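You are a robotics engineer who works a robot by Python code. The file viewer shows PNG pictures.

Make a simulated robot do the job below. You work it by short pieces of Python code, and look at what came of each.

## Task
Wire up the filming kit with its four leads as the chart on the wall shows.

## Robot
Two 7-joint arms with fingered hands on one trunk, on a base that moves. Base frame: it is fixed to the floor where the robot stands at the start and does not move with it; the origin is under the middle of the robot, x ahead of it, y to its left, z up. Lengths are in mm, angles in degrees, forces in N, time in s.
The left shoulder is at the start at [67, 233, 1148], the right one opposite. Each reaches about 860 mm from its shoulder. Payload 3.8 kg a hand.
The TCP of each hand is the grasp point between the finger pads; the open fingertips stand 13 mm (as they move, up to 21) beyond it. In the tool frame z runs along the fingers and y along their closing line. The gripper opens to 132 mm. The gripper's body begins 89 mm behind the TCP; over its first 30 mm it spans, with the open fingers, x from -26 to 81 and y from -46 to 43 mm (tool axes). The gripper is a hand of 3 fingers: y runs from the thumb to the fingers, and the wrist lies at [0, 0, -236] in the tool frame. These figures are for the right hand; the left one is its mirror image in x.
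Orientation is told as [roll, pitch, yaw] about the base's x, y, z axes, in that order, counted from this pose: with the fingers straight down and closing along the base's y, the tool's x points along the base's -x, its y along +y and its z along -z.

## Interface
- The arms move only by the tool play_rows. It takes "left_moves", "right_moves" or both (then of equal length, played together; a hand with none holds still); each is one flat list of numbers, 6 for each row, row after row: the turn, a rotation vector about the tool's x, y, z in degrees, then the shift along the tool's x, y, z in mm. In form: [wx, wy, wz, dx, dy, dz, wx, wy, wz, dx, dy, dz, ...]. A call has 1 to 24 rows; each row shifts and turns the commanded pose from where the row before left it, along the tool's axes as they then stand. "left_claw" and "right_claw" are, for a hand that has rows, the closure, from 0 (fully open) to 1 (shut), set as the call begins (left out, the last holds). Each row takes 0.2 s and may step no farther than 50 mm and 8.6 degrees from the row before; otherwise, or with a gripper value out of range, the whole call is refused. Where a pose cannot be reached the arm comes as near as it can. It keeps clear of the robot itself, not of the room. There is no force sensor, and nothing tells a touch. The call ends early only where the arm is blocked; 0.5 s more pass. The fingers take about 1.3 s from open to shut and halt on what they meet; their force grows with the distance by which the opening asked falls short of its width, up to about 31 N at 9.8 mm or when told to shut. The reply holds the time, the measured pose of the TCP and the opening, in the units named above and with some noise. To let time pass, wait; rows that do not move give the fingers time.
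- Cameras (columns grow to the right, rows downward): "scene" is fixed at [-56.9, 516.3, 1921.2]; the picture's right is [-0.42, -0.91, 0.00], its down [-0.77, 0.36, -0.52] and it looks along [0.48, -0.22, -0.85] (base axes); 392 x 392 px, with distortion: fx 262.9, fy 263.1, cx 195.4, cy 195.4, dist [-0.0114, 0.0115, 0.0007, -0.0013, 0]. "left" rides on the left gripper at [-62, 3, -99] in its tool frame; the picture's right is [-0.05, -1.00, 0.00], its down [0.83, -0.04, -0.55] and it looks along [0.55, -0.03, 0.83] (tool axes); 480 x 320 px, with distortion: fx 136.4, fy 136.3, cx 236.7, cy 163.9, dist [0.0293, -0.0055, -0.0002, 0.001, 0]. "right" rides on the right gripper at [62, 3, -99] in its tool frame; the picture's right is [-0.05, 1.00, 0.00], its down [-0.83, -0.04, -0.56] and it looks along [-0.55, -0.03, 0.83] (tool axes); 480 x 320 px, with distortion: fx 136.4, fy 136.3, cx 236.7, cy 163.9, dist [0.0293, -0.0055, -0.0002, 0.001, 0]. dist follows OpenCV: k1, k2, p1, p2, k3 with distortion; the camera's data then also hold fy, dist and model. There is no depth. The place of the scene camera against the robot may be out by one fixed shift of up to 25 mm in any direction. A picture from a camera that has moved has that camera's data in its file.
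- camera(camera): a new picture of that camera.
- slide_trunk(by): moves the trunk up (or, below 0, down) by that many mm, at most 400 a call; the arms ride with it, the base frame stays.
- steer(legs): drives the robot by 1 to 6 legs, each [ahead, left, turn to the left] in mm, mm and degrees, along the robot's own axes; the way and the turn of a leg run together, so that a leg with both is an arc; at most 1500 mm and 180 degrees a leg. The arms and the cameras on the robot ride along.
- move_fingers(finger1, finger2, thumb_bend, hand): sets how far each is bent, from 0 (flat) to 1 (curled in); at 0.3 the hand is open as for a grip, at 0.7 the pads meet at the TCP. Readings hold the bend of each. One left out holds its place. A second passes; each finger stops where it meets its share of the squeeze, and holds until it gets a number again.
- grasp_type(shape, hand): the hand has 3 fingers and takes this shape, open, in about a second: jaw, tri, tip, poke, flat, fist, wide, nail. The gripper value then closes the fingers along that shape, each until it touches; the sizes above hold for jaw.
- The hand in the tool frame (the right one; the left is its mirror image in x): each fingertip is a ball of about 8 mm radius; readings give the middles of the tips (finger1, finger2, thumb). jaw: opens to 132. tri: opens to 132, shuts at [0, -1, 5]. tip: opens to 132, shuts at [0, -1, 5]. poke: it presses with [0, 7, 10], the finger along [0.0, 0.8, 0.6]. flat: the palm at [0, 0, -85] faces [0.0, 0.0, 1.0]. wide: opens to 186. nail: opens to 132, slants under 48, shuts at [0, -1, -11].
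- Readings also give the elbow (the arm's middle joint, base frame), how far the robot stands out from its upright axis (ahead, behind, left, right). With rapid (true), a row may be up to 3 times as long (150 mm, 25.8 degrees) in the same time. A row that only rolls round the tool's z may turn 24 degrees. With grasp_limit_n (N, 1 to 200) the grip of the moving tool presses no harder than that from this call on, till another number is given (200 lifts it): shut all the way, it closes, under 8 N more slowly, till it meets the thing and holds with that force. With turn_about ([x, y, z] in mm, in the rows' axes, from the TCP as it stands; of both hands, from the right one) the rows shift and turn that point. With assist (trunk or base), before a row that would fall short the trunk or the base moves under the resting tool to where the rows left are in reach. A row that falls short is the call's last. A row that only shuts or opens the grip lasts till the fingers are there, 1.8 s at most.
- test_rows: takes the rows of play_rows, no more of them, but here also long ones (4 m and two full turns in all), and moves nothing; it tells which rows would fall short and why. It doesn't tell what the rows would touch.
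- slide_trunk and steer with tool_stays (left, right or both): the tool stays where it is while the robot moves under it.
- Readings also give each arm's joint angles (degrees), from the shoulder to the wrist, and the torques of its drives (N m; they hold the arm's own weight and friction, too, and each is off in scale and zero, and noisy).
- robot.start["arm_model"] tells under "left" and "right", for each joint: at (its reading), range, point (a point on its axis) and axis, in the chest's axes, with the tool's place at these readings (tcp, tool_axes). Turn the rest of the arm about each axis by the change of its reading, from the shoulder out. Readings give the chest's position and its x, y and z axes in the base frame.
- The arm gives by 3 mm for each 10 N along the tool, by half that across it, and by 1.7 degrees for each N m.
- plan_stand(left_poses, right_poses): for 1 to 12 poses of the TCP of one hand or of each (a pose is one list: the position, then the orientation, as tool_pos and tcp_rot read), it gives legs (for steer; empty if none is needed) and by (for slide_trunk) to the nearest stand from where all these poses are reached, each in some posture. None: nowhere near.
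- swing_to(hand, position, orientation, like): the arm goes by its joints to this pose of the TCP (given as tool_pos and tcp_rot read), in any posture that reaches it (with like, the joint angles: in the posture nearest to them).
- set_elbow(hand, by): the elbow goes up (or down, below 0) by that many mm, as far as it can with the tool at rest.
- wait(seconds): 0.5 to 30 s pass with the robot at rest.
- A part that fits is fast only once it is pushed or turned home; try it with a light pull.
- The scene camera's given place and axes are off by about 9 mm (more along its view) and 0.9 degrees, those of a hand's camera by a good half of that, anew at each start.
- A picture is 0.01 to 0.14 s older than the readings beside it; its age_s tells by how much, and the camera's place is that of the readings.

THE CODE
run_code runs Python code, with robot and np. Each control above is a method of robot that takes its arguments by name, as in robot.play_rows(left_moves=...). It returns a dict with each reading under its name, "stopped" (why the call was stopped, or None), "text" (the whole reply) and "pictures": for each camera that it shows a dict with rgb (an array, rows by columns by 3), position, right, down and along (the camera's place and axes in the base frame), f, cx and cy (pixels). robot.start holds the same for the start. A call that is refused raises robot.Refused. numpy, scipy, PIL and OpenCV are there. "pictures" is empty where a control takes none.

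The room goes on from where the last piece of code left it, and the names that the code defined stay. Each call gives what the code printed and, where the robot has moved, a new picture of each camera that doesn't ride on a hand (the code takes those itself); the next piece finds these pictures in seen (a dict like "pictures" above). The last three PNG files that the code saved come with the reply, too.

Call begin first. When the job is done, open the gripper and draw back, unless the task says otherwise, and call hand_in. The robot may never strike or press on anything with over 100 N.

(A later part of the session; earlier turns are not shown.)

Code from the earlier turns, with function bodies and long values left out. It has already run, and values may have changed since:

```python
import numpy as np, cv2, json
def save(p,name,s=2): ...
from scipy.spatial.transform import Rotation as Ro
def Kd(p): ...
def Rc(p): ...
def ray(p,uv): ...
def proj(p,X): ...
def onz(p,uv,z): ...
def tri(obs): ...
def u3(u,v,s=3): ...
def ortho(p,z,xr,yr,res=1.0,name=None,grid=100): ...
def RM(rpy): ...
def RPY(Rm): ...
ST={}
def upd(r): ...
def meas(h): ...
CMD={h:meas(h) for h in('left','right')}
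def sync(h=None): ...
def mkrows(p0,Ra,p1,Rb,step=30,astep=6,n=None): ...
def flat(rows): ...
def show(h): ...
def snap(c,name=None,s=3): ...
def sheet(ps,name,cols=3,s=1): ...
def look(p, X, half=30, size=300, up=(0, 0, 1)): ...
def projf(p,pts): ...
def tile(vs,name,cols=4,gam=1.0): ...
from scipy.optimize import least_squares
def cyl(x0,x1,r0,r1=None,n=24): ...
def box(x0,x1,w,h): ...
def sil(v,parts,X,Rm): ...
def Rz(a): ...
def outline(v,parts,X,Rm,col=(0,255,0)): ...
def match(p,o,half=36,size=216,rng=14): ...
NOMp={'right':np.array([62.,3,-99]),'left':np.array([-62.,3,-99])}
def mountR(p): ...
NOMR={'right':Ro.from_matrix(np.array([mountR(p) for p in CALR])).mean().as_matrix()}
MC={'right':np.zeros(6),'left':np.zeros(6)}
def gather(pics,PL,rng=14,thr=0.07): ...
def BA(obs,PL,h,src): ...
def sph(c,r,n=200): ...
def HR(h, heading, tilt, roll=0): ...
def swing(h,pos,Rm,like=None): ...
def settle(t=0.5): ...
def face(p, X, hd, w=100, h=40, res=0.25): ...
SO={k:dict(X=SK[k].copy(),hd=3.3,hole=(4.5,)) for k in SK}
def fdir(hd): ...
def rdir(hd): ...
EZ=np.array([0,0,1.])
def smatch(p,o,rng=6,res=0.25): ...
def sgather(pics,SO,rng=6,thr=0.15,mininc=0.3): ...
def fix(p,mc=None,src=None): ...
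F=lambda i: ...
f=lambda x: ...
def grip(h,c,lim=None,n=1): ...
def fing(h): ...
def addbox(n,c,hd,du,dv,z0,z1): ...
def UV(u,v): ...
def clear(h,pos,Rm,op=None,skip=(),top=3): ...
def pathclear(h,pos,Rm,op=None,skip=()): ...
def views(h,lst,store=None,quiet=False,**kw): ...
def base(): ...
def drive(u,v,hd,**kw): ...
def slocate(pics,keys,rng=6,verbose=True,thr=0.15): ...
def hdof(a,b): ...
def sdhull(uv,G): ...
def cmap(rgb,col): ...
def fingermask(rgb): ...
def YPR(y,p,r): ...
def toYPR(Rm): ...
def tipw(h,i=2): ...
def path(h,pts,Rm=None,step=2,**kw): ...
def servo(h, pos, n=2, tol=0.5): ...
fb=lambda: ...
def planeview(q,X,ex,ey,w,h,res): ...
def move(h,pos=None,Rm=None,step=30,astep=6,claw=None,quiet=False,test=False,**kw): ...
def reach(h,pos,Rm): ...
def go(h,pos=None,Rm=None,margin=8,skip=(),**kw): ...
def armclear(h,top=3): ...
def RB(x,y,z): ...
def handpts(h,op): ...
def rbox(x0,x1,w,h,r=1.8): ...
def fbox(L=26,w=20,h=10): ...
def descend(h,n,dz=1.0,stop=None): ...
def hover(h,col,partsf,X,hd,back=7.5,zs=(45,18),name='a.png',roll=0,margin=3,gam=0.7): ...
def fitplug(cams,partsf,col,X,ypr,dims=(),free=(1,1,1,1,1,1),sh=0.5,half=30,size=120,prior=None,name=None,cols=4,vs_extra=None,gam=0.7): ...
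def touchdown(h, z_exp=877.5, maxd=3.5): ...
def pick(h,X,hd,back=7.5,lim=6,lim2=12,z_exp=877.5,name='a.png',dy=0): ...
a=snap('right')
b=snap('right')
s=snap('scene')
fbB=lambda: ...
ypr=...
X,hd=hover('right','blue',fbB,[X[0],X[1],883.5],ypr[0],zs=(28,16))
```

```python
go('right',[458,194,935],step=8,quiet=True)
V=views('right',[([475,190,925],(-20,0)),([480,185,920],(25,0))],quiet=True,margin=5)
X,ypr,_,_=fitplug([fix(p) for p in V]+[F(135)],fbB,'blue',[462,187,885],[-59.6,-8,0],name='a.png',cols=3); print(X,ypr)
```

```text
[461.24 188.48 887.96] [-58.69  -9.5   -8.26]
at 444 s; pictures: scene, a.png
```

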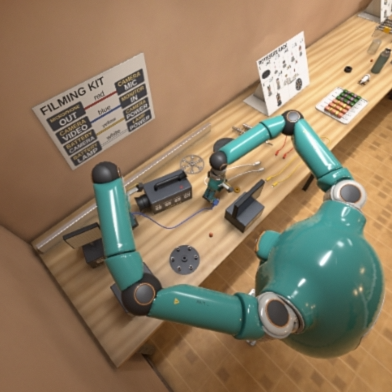

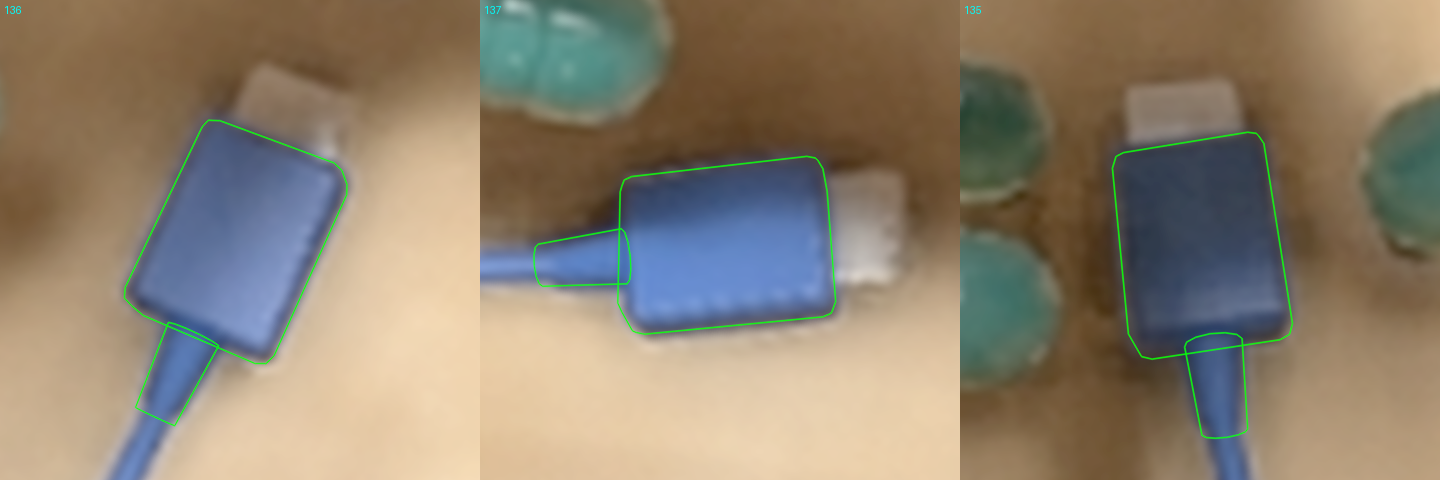

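```python
def grasp_pose(h,X,hd,tilt=0,back=7.5,dy=0,zt=-8):
    Rg=HR(h,hd,tilt); s=1 if h=='left' else -1
    return np.array(X)-Rg@np.array([s*back,dy,zt]),Rg
def pick(h,X,hd,tilt=0,back=7.5,lim=6,lim2=12,z_exp=877.3,name='a.png',dy=0):
    G,Rg=grasp_pose(h,X,hd,tilt,back,dy); G[2]=meas(h)[0][2]
    move(h,CMD[h][0]+(G-meas(h)[0]),Rg,quiet=True); servo(h,G,n=1)
    touchdown(h,z_exp+12*abs(np.sin(np.radians(tilt)))); move(h,CMD[h][0]+[0,0,0.6],quiet=True); a=snap(h)
    grip(h,1,lim=lim); settle(1.5); fing(h); settle(1); b=snap(h)
    grip(h,1,lim=lim2); settle(1); fing(h); b2=snap(h)
    move(h,CMD[h][0]+[0,0,16],step=4,quiet=True); settle(); fing(h); c=snap(h)
    tile([look(fix(p),p['tp']+[0,0,8],42,400) for p in (a,b,b2,c)],name,4,gam=0.7); return c
X=np.array([461.6,187.9,886.5]); G,Rg=grasp_pose('right',X,-59.3,10)
go('right',np.r_[G[:2],925],Rg,quiet=True); go('right',np.r_[G[:2],898],Rg,step=6,quiet=True); servo('right',np.r_[G[:2],898]); settle(); p=snap('right')
X2,ypr,_,_=fitplug([fix(p)],fbB,'blue',X,[-59.3,-9.5,-4],free=(1,1,0,1,0,0),name='b.png'); print(X2,ypr)
c=pick('right',X2,ypr[0],tilt=10)
```

```text
[461.94 188.33 886.5 ] [-59.2  -9.5  -4. ]
[(np.float64(882.0), np.float64(882.2), [15.48, 4.26]), (np.float64(881.0), np.float64(881.7), [14.94, 3.58]), (np.float64(880.0), np.float64(880.1), [14.74, 3.99]), (np.float64(879.0), np.float64(879.8), [13.87, 3.19]), (np.float64(878.0), np.float64(880.0), [12.92, 3.29])]
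right nail open 10.7 bend [0.74, 0.71, 0.54] tips [[12.6, 8.7, -10.2], [-11.7, 14.9, -10.2], [-0.4, -16.5, -12.4]]
right nail open 9.9 bend [0.74, 0.71, 0.55] tips [[12.5, 8.4, -11.2], [-11.7, 14.9, -10.2], [-0.4, -16.5, -12.4]]
right nail open 9.4 bend [0.74, 0.71, 0.55] tips [[12.5, 8.4, -11.2], [-11.7, 14.9, -10.2], [-0.4, -16.5, -12.4]]
at 461 s; pictures: scene, b.png, a.png
```

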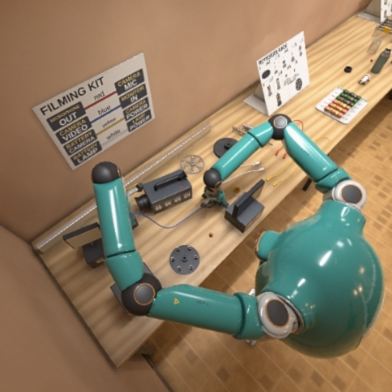

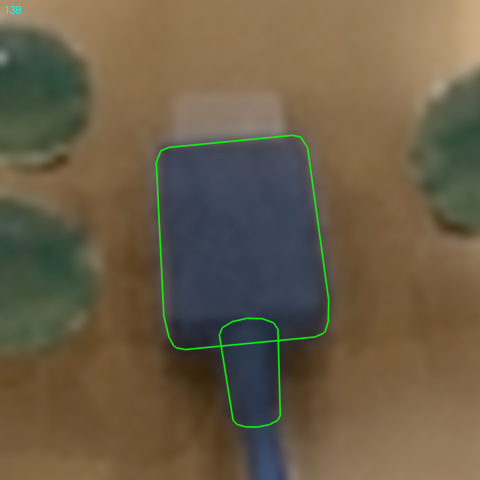

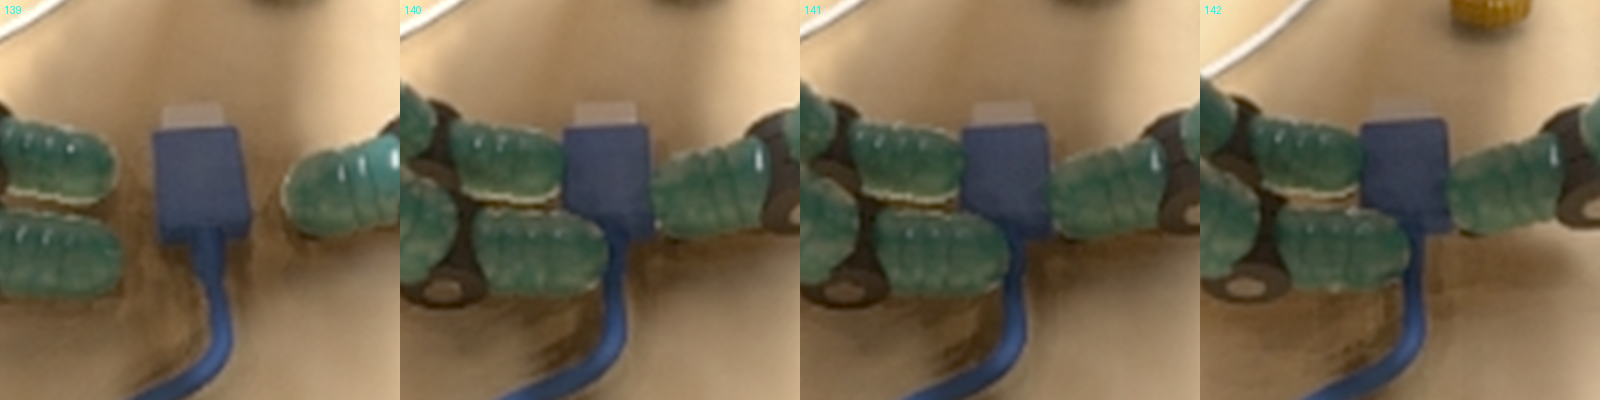

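```python
def hh(pl,Rl,pr,Rr):
    A=handpts('left',ST['left_opening']); B=handpts('right',ST['right_opening'])
    a=pl+A[:,:3]@Rl.T; b=pr+B[:,:3]@Rr.T
    return float((np.linalg.norm(a[:,None]-b[None],axis=2)-A[:,3,None]-B[None,:,3]).min())
def other(h): return 'left' if h=='right' else 'right'
def hhpath(h,pos,Rm):
    p0,Ra=CMD[h]; rv=Ro.from_matrix(Ra.T@Rm).as_rotvec(); po,Ro_=CMD[other(h)]; m=1e9
    for t in np.linspace(0,1,20):
        p=p0+(np.array(pos)-p0)*t; R_=Ra@Ro.from_rotvec(rv*t).as_matrix()
        m=min(m,hh(p,R_,po,Ro_) if h=='left' else hh(po,Ro_,p,R_))
    return m
_go=go
def go(h,pos=None,Rm=None,hm=12,**kw):
    pos=CMD[h][0] if pos is None else np.array(pos,float); Rm=CMD[h][1] if Rm is None else Rm
    d=hhpath(h,pos,Rm)
    if d<hm: raise RuntimeError('hands too near %.1f'%d)
    return _go(h,pos,Rm,**kw)
def campos(h): return NOMp[h]+NOMR[h]@MC[h][:3]
print(campos('left'),campos('right'))
go('right',[465,195,1000],step=15,quiet=True); go('right',[470,190,1200],HR('right',0,0),step=20,quiet=True)
go('left',[420,450,1230],HR('left',30,0),step=20,quiet=True); go('left',[410,400,1230],HR('left',-55,0),step=20)
# observer right, rolled; the left plug's nose at T in its tool frame
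def obs_pose(h,tgt,hd,tilt,roll,T):
    Rm=HR(h,hd,tilt,roll); return np.array(tgt)-Rm@np.array(T,float),Rm
tl=CMD['left'][0]+CMD['left'][1]@np.array([20,0,-7])
for hd,roll,T in((0,30,(75,95,-25)),(10,35,(75,90,-25)),(0,35,(80,85,-25)),(20,35,(80,85,-25)),(0,0,(80,95,-25))):
    p,Rm=obs_pose('right',tl,hd,0,roll,T); cp=p+Rm@campos('right')
    print(hd,roll,T,p,round(hh(*CMD['left'],p,Rm),1),'cam in left tool',CMD['left'][1].T@(cp-tl),reach('right',p,Rm)[0])
```

```text
[-60.11   3.44 -99.6 ] [  70.81    7.34 -108.57]
left pos [ 410.2  398.9 1230. ] rpy [ -0.2   0.4 124.8] err [ 0.2 -1.1  0. ] [-0.21 -0.39 -0.2 ] open 10.7 j [132.7, 50.8, -82.6, 69.8, 119.0, -107.1, -119.4] elb [146.2, 496.3, 1363.0]
0 30 (75, 95, -25) [ 496.47  313.84 1167.85] 73.4 cam in left tool [ 98.82  64.08 -28.54] True
10 35 (75, 90, -25) [ 505.64  338.16 1164.9 ] 67.4 cam in left tool [106.58  45.07 -21.04] True
0 35 (80, 85, -25) [ 501.47  328.33 1167.77] 71.6 cam in left tool [ 96.65  56.45 -23.91] True
20 35 (80, 85, -25) [ 515.56  359.02 1167.77] 59.3 cam in left tool [110.13  19.99 -23.91] True
0 0 (80, 95, -25) [ 501.47  288.62 1212.  ] 41.2 cam in left tool [ 77.08  42.75 -83.57] True
at 473 s; pictures: scene
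```

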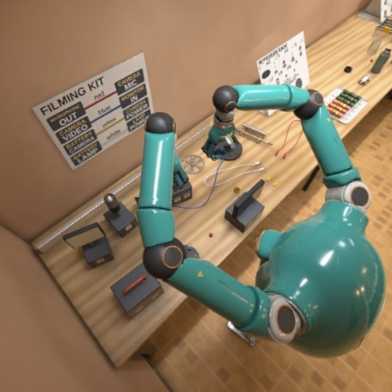

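```python
def intool(p,h):
    # the picture's camera expressed in the tool frame of hand h (as read at that time)
    q=fix(p); tp,tR=p['poses'][h]; q=dict(q)
    q['position']=tR.T@(q['position']-tp)
    for k in('right','down','along'): q[k]=tR.T@q[k]
    return q
def own(p):
    h=p['cam']; q=dict(p); q['position']=campos(h); Rm=NOMR[h]@Ro.from_rotvec(np.radians(MC[h][3:6])).as_matrix(); q['right'],q['down'],q['along']=Rm.T; return q
_snap=snap
def snap(c,name=None,s=3):
    p=_snap(c,name,s); p['poses']={h:meas(h) for h in('left','right')}; p['cmd']={h:(CMD[h][0].copy(),CMD[h][1].copy()) for h in CMD}; return p
# grip frame: x towards the plug's nose, z up (against the fingers), origin TCP
GF={'left':np.diag([1.,-1,-1]),'right':np.diag([-1.,1,-1])}
def togrip(q,h):
    q=dict(q)
    for k in('position','right','down','along'): q[k]=GF[h].T@q[k]
    return q
XL=[]
for lh,hd,roll,T in((-55,-10,30,(75,75,-40)),(-90,0,40,(75,75,-40)),(-20,-10,25,(75,85,-35))):
    go('left',None,HR('left',lh,0),quiet=True); tl=CMD['left'][0]+CMD['left'][1]@np.array([20,0,-7])
    p,Rm=obs_pose('right',tl,hd,0,roll,T); print(hh(*CMD['left'],p,Rm))
    go('right',p,Rm,step=20,quiet=True); settle(); XL.append(snap('right'))
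oL=snap('left')
camsL=[togrip(own(oL),'left')]+[togrip(intool(p,'left'),'left') for p in XL]
tile([look(q,[12,0,7],35,480) for q in camsL],'a.png',2,gam=0.7); sheet(XL,'b.png')
```

```text
44.96668354788315
33.2973180822029
21.371159696359236
at 485 s; pictures: scene, a.png, b.png
```

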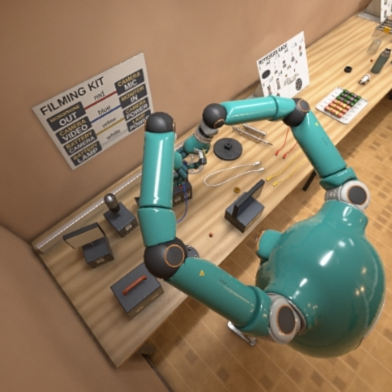

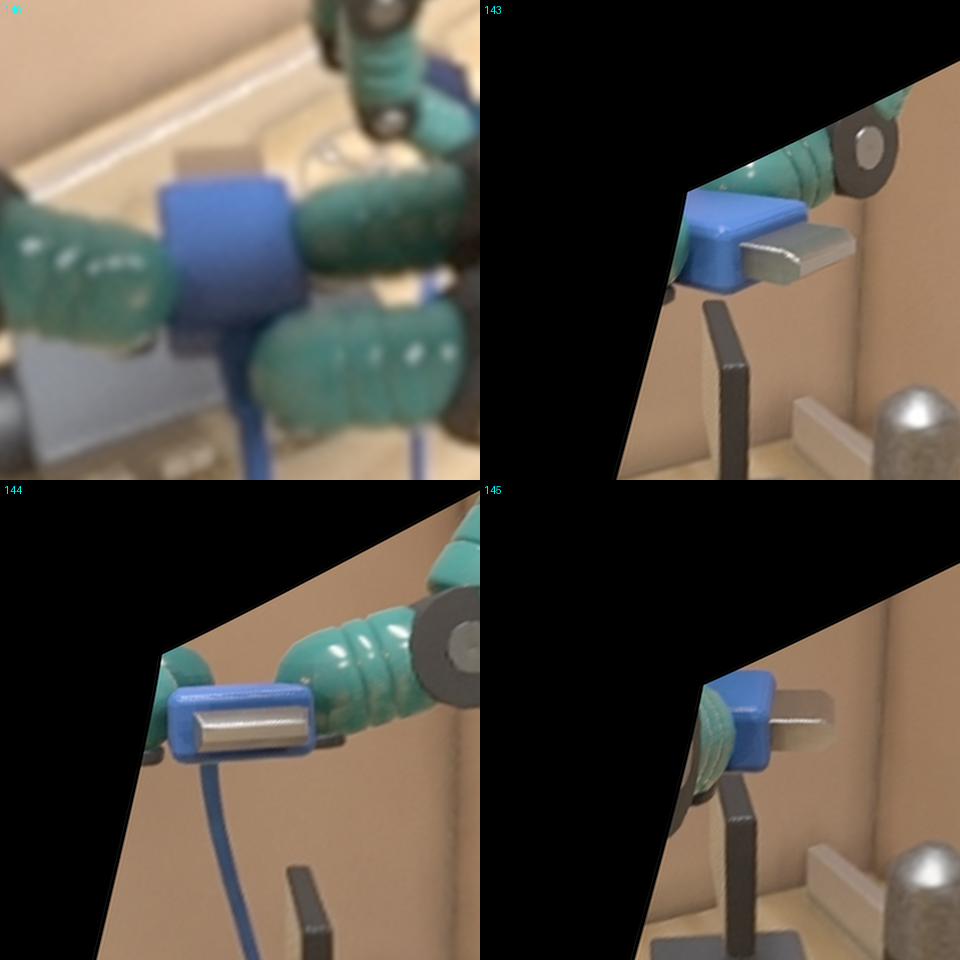

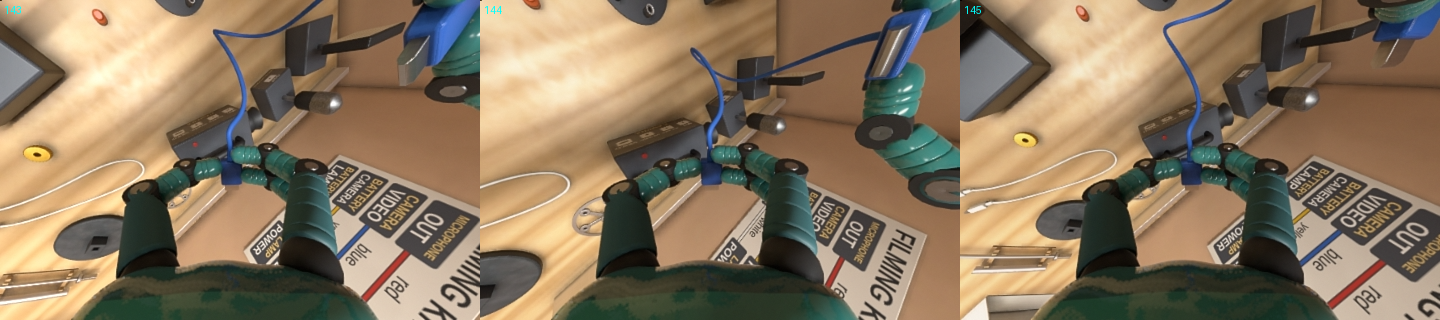

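```python
def blade(L,w,h,x0=13,ch=1.5,tw=None,th=None):
    tw=w-0.5 if tw is None else tw; th=h*0.35 if th is None else th
    return np.vstack([box(x0,x0+L-ch,w,h),box(x0+L-ch,x0+L,tw,th)])
BLD={'hdmi':blade(9.3,14,4.5)}
r=fitplug(camsL,fbox,'blue',[7,0,7],[8,0,0],dims=(26,19.5,9),sh=0.7,name='a.png',cols=2,vs_extra=[BLD['hdmi']]); print(r)
```

```text
(array([ 4.74, -1.18,  7.94]), array([ 8.04, -4.09, 15.86]), array([32.52, 21.52,  5.44]), array([[-0.75, -0.23],
       [ 0.2 ,  0.86],
       [-1.05, -0.88],
       [-1.31,  0.83]]))
at 485 s; pictures: a.png
```

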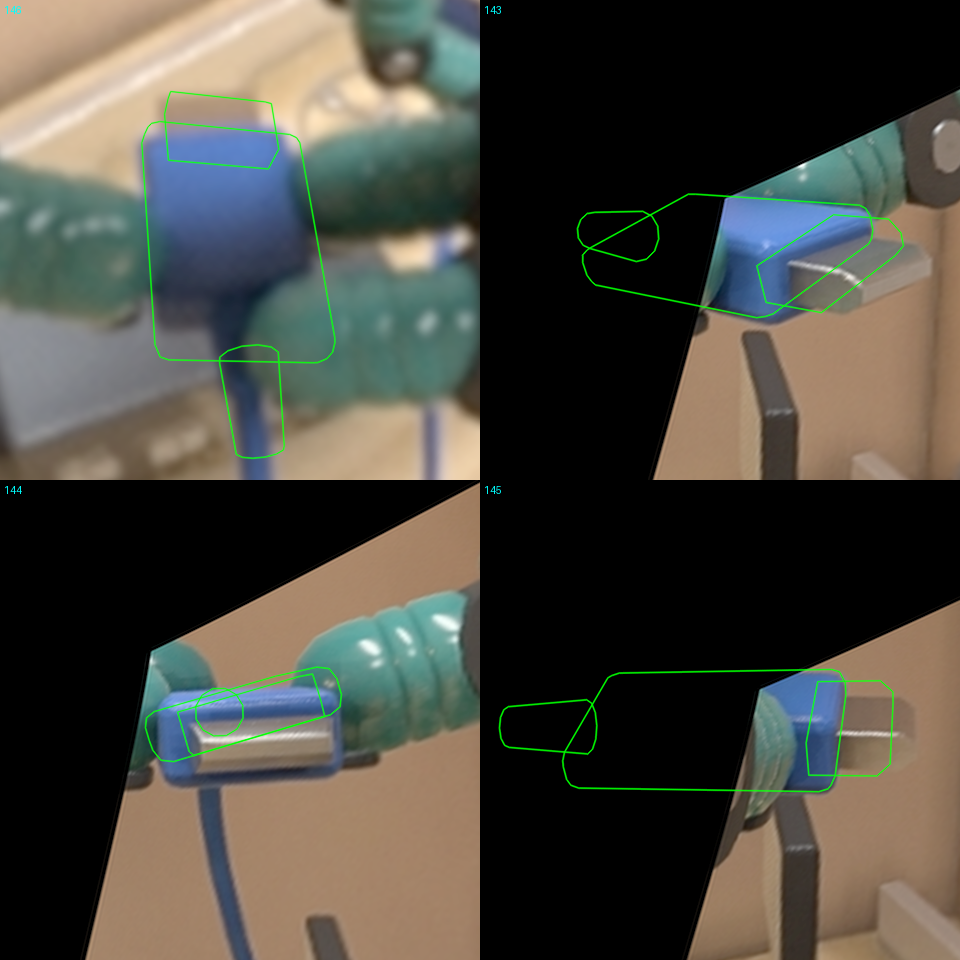

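```python
def gridv(v,stepn=50):
    im=np.ascontiguousarray(v['rgb']).copy(); H,W=im.shape[:2]
    for k in range(0,W,stepn):
        cv2.line(im,(k,0),(k,6),(0,255,255),1); cv2.line(im,(0,k),(6,k),(0,255,255),1)
    w=dict(v); w['rgb']=im; return w
LV=[look(q,[17,1,7],24,700) for q in camsL]
tile(LV,'a.png',2,gam=0.7)
```

```text
at 485 s; pictures: a.png
```

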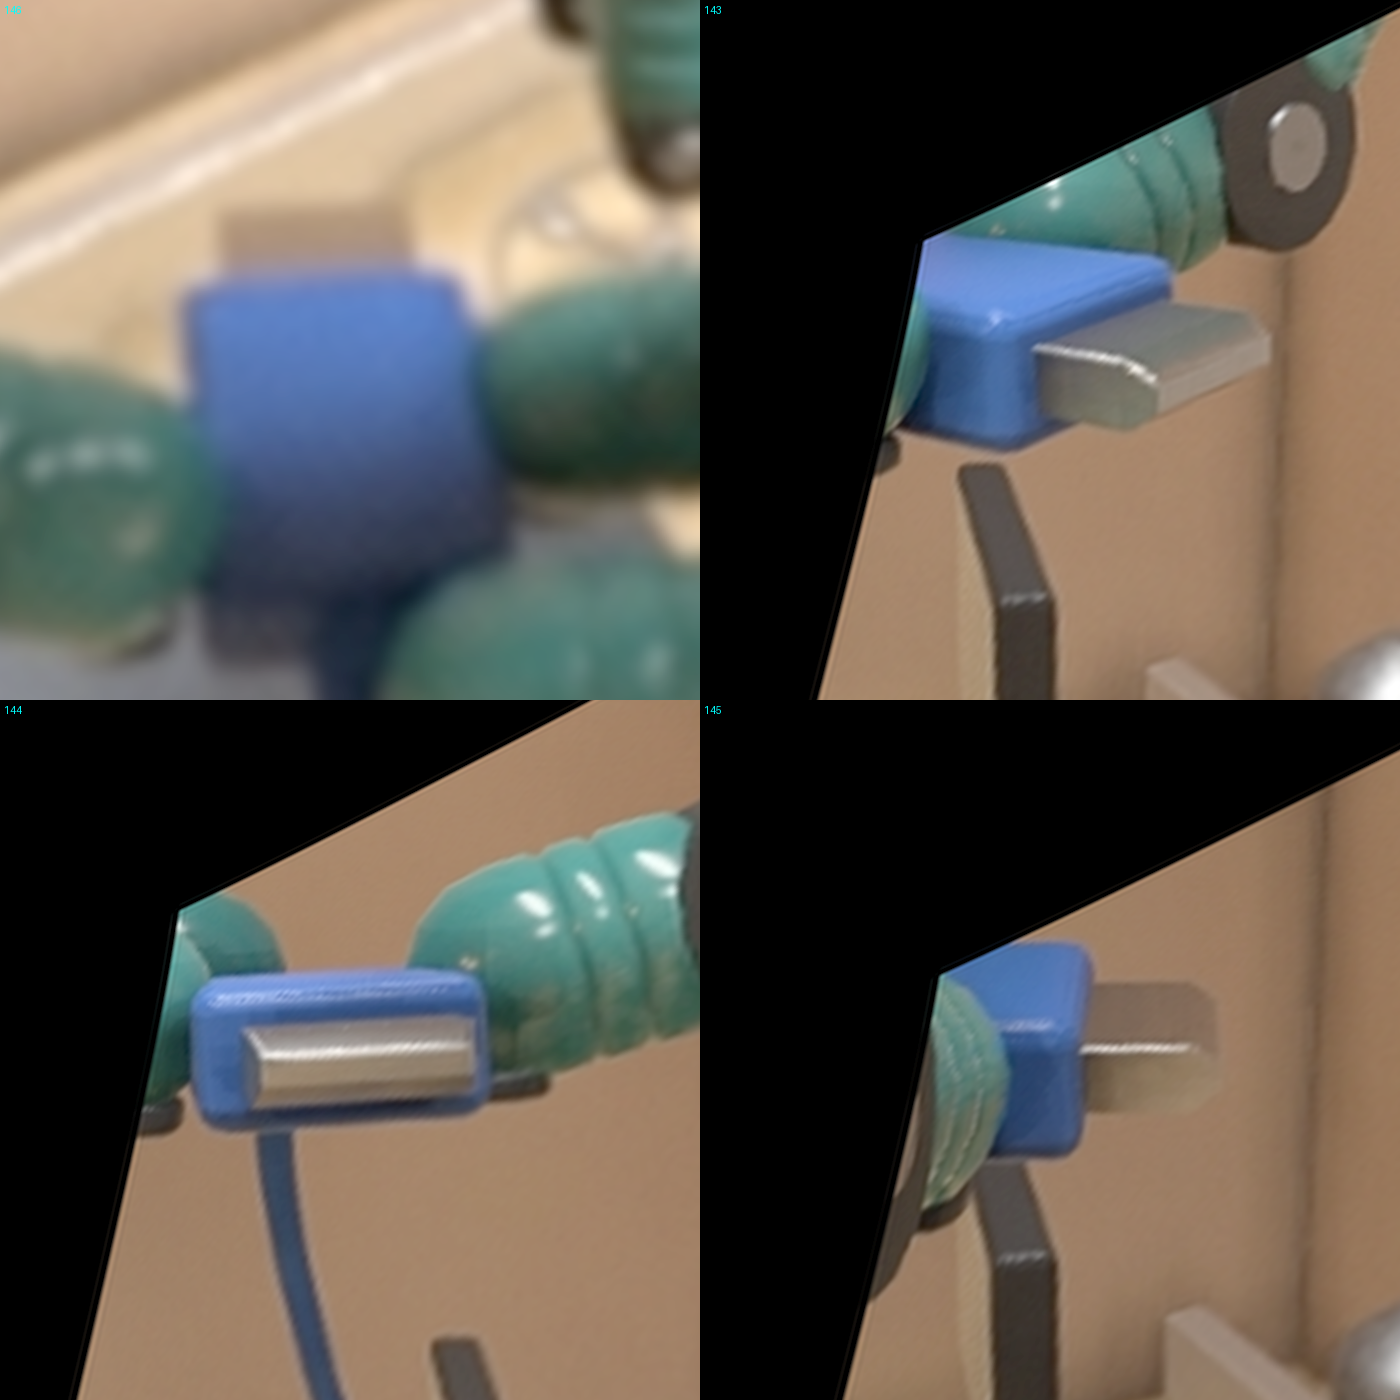

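```python
def manfit(V,pts,sils,modelf,partsf,x0,dims,freed=None,sh=0.6,prior=None,name='a.png',cols=2,free=None):
    # pts: (view, name, u, v); sils: (view, part, u, v)
    keys=list(dims); freed=keys if freed is None else freed; nv=len(V)
    sc=[np.linalg.norm(np.array(x0[:3])-v['position'])/v['f'] for v in V]
    def un(y):
        d=dict(dims); d.update({k:dims[k]+y[6+i] for i,k in enumerate(freed)})
        return np.array(x0,float)+y[:6],d,y[6+len(freed):].reshape(-1,2)
    def f(y):
        x,d,s=un(y); Rm=YPR(*x[3:]); M=modelf(d); Pq=partsf(d); r=[]
        for i,nm,u,v in pts: r+=list((projf(V[i],x[:3]+Rm@np.array(M[nm],float))[0]-[u,v])*sc[i]+s[i])
        for i,k,u,v in sils: r.append(sdhull(projf(V[i],x[:3]+Pq[k]@Rm.T)+s[i]/sc[i],np.array([[u,v]],float))[0]*sc[i])
        w=np.repeat([0.3 if (i==0 and nv>1) else sh for i in range(nv)],2) if nv>1 else np.full(2,0.01)
        r=np.r_[np.array(r)/0.25,s.ravel()/w,y[6:6+len(freed)]/2.]
        if prior is not None: r=np.r_[r,y[:6]/np.array(prior)]
        return r
    s=least_squares(f,np.zeros(6+len(freed)+2*nv),diff_step=None,loss='soft_l1'); x,d,sft=un(s.x)
    sd=np.sqrt(np.abs(np.diag(np.linalg.pinv(s.jac.T@s.jac))))
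    print('pose',x,'sd',sd[:6],{k:round(float(v),2) for k,v in d.items()},'shift',sft.ravel(),'rms',np.sqrt(np.mean(s.fun**2))*0.25)
    if name:
        out=[]
        for i,v in enumerate(V):
            w=dict(v); w['cx']=v['cx']+sft[i,0]/sc[i]; w['cy']=v['cy']+sft[i,1]/sc[i]
            out.append(outline(w,partsf(d),x[:3],YPR(*x[3:])))
        tile(out,name,cols,gam=0.7)
    return x,d
def flatM(d):
    M={}
    for sy,ny in((1,'L'),(-1,'R')):
        for sz,nz in((1,'T'),(-1,'B')):
            M['root'+ny+nz]=(13,sy*d['wb']/2,sz*d['hb']/2); M['ch'+ny+nz]=(13+d['Lb']-d['c'],sy*d['wb']/2,sz*d['hb']/2); M['tip'+ny+nz]=(13+d['Lb'],sy*d['wt']/2,sz*d['ht']/2)
    return M
def flatP(d): return [rbox(13-d['L'],13,d['w'],d['h'],1.5),np.array(list(flatM(d).values())),cyl(13-d['L']-10,13-d['L'],2.5,3.2,12)]
def offs(lst,size=700,cols=2): return [(i,nm,u-(i%cols)*size,v-(i//cols)*size) for i,nm,u,v in lst]
DH=dict(L=26,w=19.5,h=9,Lb=9.3,wb=14,hb=4.5,c=2,wt=13.5,ht=2.2)
pts=offs([(1,'rootRT',1036,346),(1,'rootRB',1040,418),(1,'chRT',1128,361),(1,'chRB',1130,431),(1,'tipRT',1158,380),(1,'tipRB',1158,414),(1,'tipLT',1268,333),(1,'tipLB',1270,360),(1,'chLT',1245,311),(1,'rootLT',1170,301),
 (2,'tipRT',262,1056),(2,'tipRB',262,1092),(2,'tipLT',474,1047),(2,'tipLB',474,1083),(2,'rootRT',243,1030),(2,'chRB',256,1107),
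 (3,'rootRT',1081,1050),(3,'rootRB',1083,1110),(3,'chRT',1192,1047),(3,'chRB',1194,1109),(3,'tipRT',1219,1063),(3,'tipRB',1220,1092),(3,'rootLT',1093,983),(3,'chLT',1193,982),(3,'tipLT',1216,997)])
sils=offs([(0,1,250,211),(0,1,380,204),(0,1,219,245),(0,1,408,240),(0,0,184,330),(0,0,466,320),(0,0,208,620),(0,0,512,530),(0,0,260,664),(0,0,220,279),(0,0,430,271),
 (1,0,960,237),(1,0,1140,255),(1,0,920,433),(1,0,990,448),(1,0,1171,285),(2,0,240,976),(2,0,440,969),(2,0,240,1130),(2,0,450,1118),(2,0,191,1050),(2,0,490,1060),(3,0,1020,943),(3,0,1070,943),(3,0,1010,1158),(3,0,1060,1157)])
xL,DH=manfit(LV,pts,sils,flatM,flatP,[8,0,6,8,0,0],DH)
```

```text
pose [ 7.51  0.4   6.57  9.06 -1.58  2.45] sd [0.46 0.6  0.34 0.41 0.38 0.48] {'L': 25.12, 'w': 18.98, 'h': 9.85, 'Lb': 8.94, 'wb': 13.67, 'hb': 4.38, 'c': 1.81, 'wt': 12.9, 'ht': 2.11} shift [-0.62 -0.03  0.39 -0.2  -1.72  0.01 -0.94 -0.31] rms 0.19351549132626644
at 485 s; pictures: a.png
```

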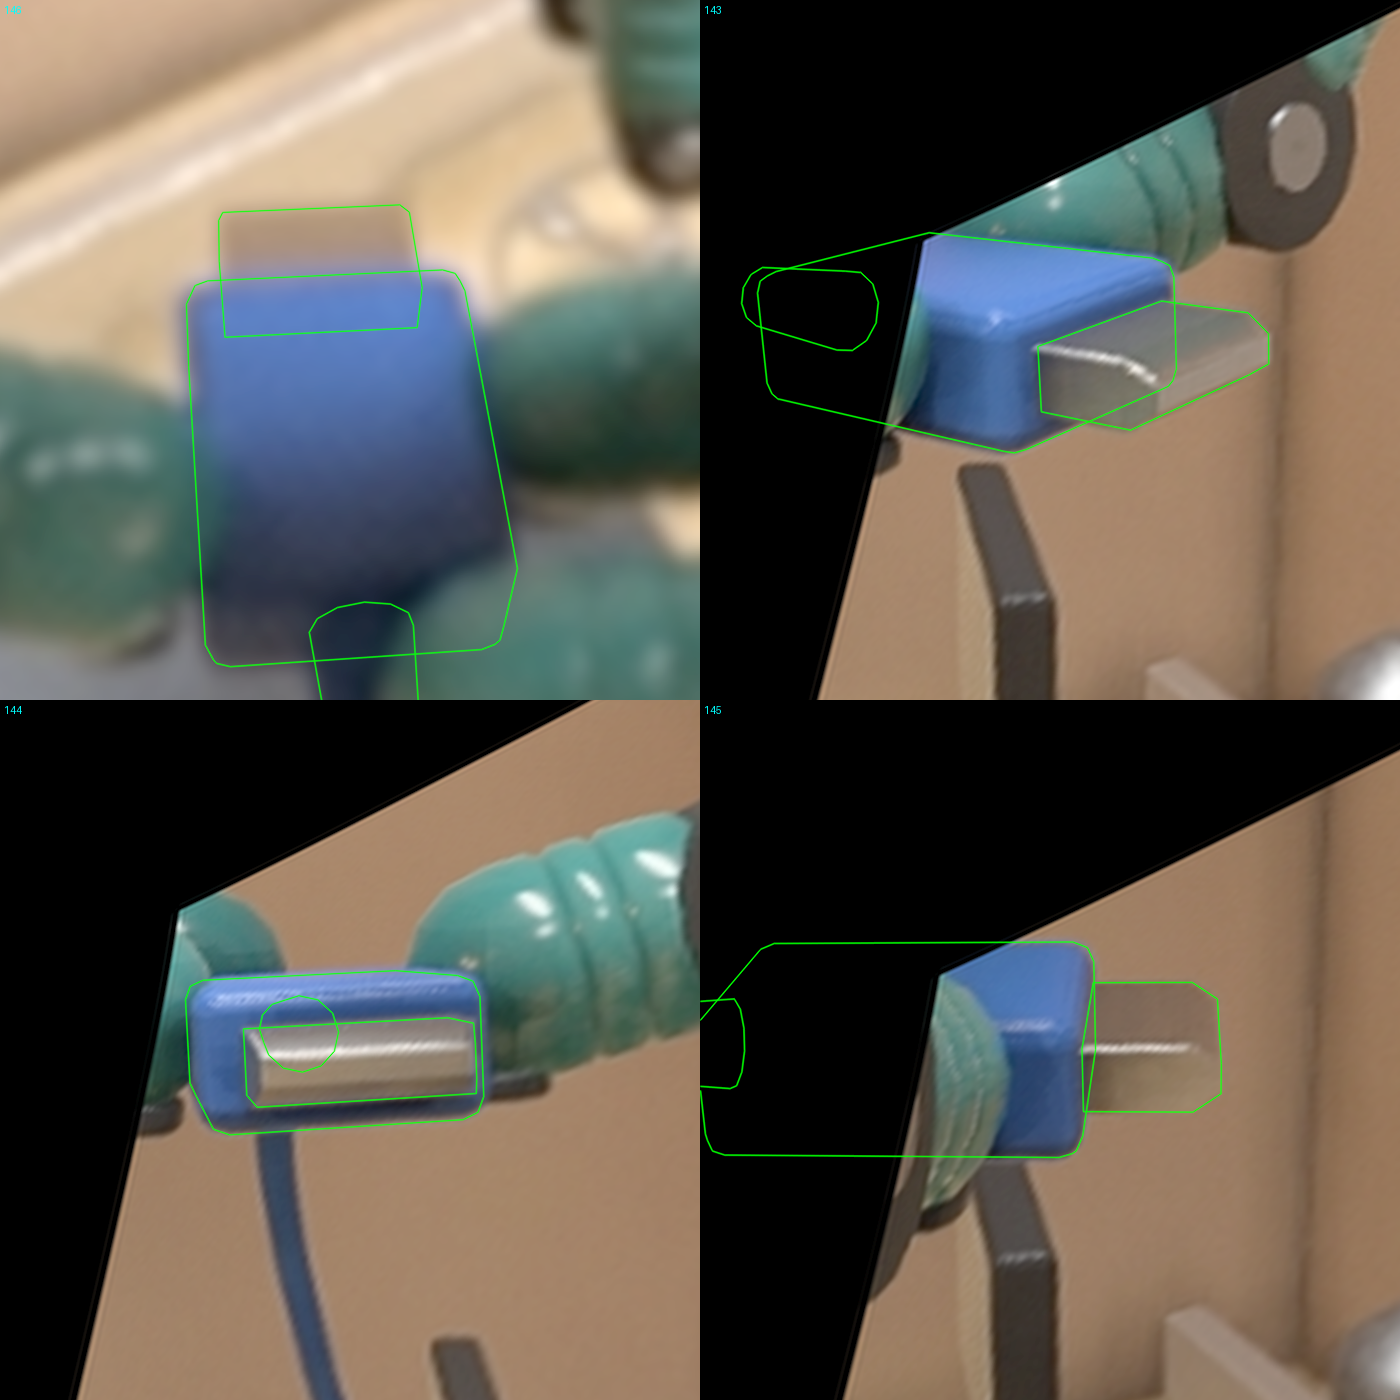

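```python
go('right',[470,230,1200],HR('right',0,0),quiet=True); go('left',[470,440,1200],HR('left',0,0),quiet=True)
go('right',[420,230,1230],HR('right',60,0),quiet=True)
XR=[]
for rh,hd,roll,T in((55,10,-30,(-62,75,-22)),(90,5,-40,(-62,75,-22))):
    go('right',None,HR('right',rh,0),quiet=True); tl=CMD['right'][0]+CMD['right'][1]@np.array([-20,0,-7])
    p,Rm=obs_pose('left',tl,hd,0,roll,T); print(hh(p,Rm,*CMD['right']))
    go('left',p,Rm,step=20,quiet=True); settle(); XR.append(snap('left'))
oR=snap('right')
camsR=[togrip(own(oR),'right')]+[togrip(intool(p,'right'),'right') for p in XR]
RV=[look(q,[17,0,7],24,700) for q in camsR]; tile(RV,'a.png',2,gam=0.7); sheet(XR,'b.png')
```

```text
43.702625263270804
39.26726243450412
at 498 s; pictures: scene, a.png, b.png
```

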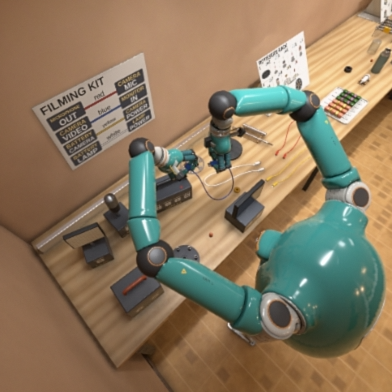

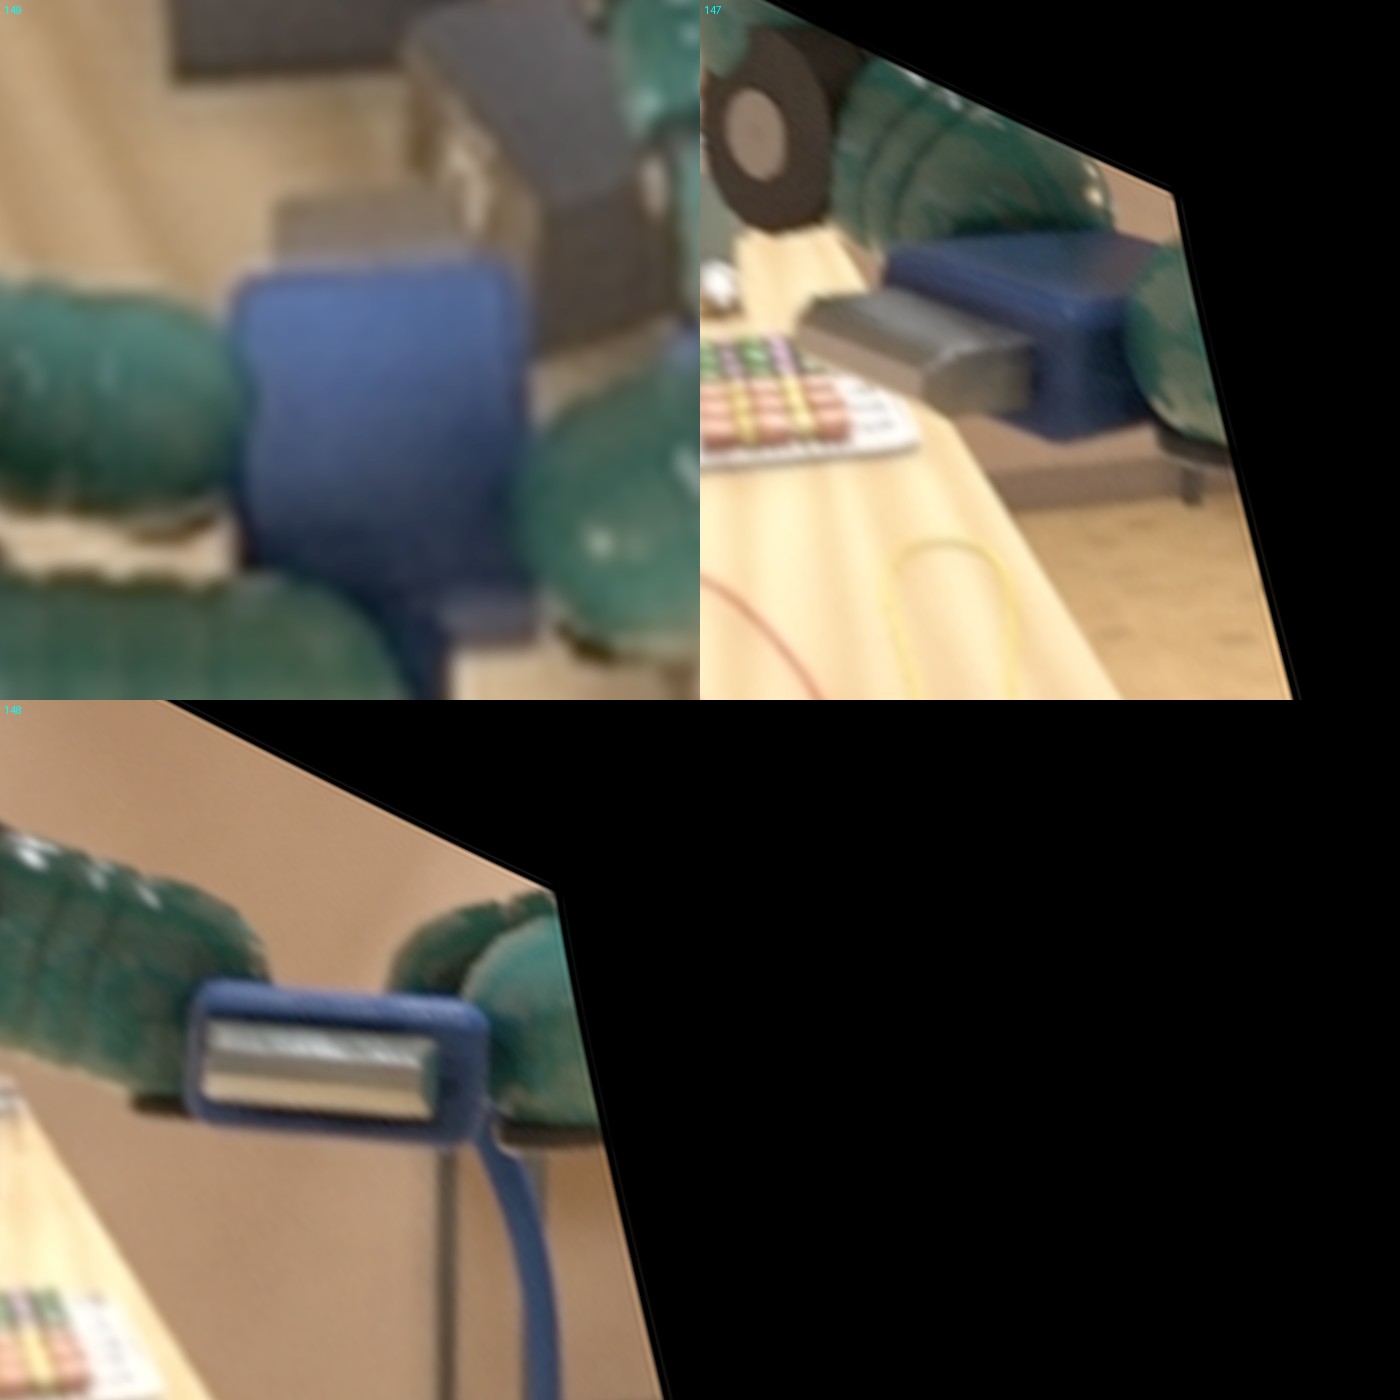

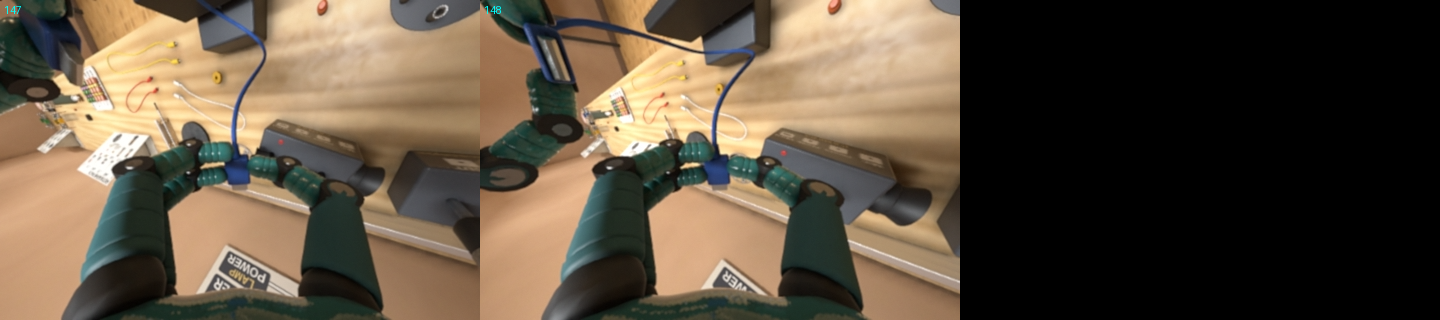

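```python
DH.update(L=25.5,w=19,h=10,Lb=9,wb=13.8,hb=4.45)
pts=offs([(1,'rootLT',1030,344),(1,'rootLB',1030,405),(1,'chLT',948,352),(1,'chLB',945,415),(1,'tipLT',922,370),(1,'tipLB',921,400),(1,'tipRT',797,321),(1,'chRT',813,297),(1,'rootRT',890,287),
 (2,'tipLT',421,1067),(2,'tipLB',419,1101),(2,'tipRT',207,1050),(2,'tipRB',204,1083),(2,'rootRT',210,1021),(2,'rootLT',438,1041),(2,'chLB',428,1118)])
sils=offs([(0,1,300,199),(0,1,430,187),(0,1,275,235),(0,0,280,267),(0,0,490,254),(0,0,231,310),(0,0,526,320),(0,0,531,420),(0,0,234,540),(0,0,490,642),
 (1,0,1090,233),(1,0,910,246),(1,0,1120,429),(1,0,1030,431),(1,0,884,275),(2,0,240,980),(2,0,440,997),(2,0,230,1124),(2,0,440,1144),(2,0,186,1070),(2,0,487,1070)])
xR,_=manfit(RV,pts,sils,flatM,flatP,[8,0,7,-4,0,-4],DH,freed=[])
INH={'left':xL.copy(),'right':xR.copy()}; REF={'left':oL,'right':oR}
```

```text
pose [ 8.86 -1.66  5.93 -2.82 -4.61 -3.3 ] sd [0.58 0.34 0.68 0.44 0.77 0.62] {'L': 25.5, 'w': 19.0, 'h': 10.0, 'Lb': 9.0, 'wb': 13.8, 'hb': 4.45, 'c': 1.81, 'wt': 12.9, 'ht': 2.11} shift [-0.01  0.09 -1.41 -1.16  1.55  0.62] rms 0.36551942523233966
at 498 s; pictures: a.png
```

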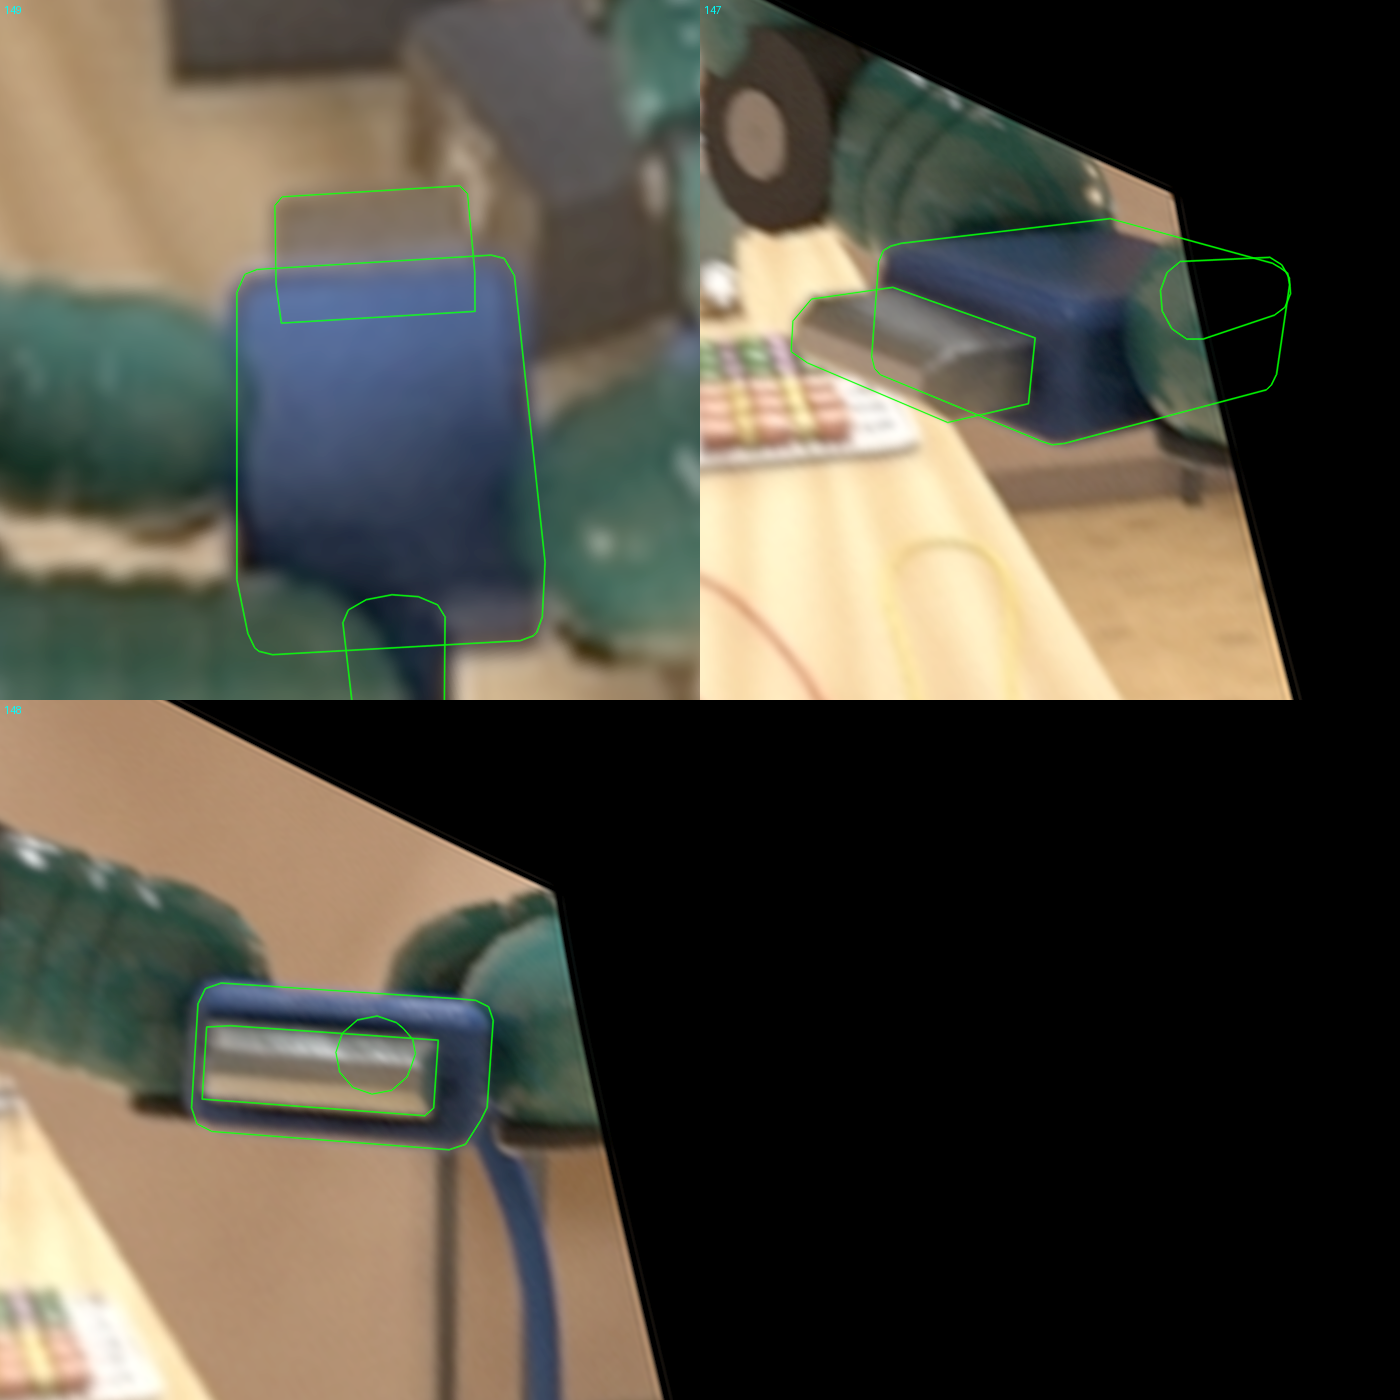

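```python
for k in('cMIC','cPH','cPOW','cVID'): SO[k]['hd']=3.6; SO[k]['X'][2]=924.6
PIN={'left':9.0,'right':9.0}
def plugT(h,tp=None,tR=None):
    if tp is None: tp,tR=meas(h)
    Rp=tR@GF[h]@YPR(*INH[h][3:]); c=tp+tR@GF[h]@INH[h][:3]; return c+Rp[:,0]*(13+PIN[h]),Rp
def sockpose(h,k,d,ypr=(0,0,0),lat=0,up=0):
    o=SO[k]; Rp=YPR(o['hd']+ypr[0],ypr[1],ypr[2]); Rt=Rp@YPR(*INH[h][3:]).T@GF[h].T
    tip=o['X']-d*fdir(o['hd'])+lat*rdir(o['hd'])+up*EZ; c=tip-Rp[:,0]*(13+PIN[h])
    return c-Rt@GF[h]@INH[h][:3],Rt
go('left',[450,430,1220],HR('left',0,0),quiet=True)
go('right',[460,110,1240],HR('right',-30,10),step=20)
p,Rm=sockpose('left','cVID',30,ypr=(0.5,-1,0)); print(p,RPY(Rm),clear('left',*sockpose('left','cVID',-9,ypr=(0.5,-1,0))))
go('left',p+[0,0,200],Rm,step=15,quiet=True); s1=snap('scene')
go('left',p+[0,0,80],Rm,step=10,quiet=True); s2=snap('scene'); a=snap('right')
tile([look(fix(s),[420,250,950],250,700) for s in(s1,s2)],'a.png'); save(a,'b.png',2)
```

```text
right pos [ 462.   108.9 1239.3] rpy [ -0.2 -10.1 -29.8] err [ 2.  -1.1 -0.7] [-0.22  0.01  0.17] open 9.6 j [151.5, 63.1, -100.3, 95.1, 125.8, -101.0, 23.1] elb [376.8, -157.9, 1418.4]
[467.75 298.17 917.69] [  2.51  -0.19 174.98] [(3.2, 'cam'), (17.8, 'camhandle'), (41.1, 'bench')]
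at 511 s; pictures: scene, a.png, b.png
```

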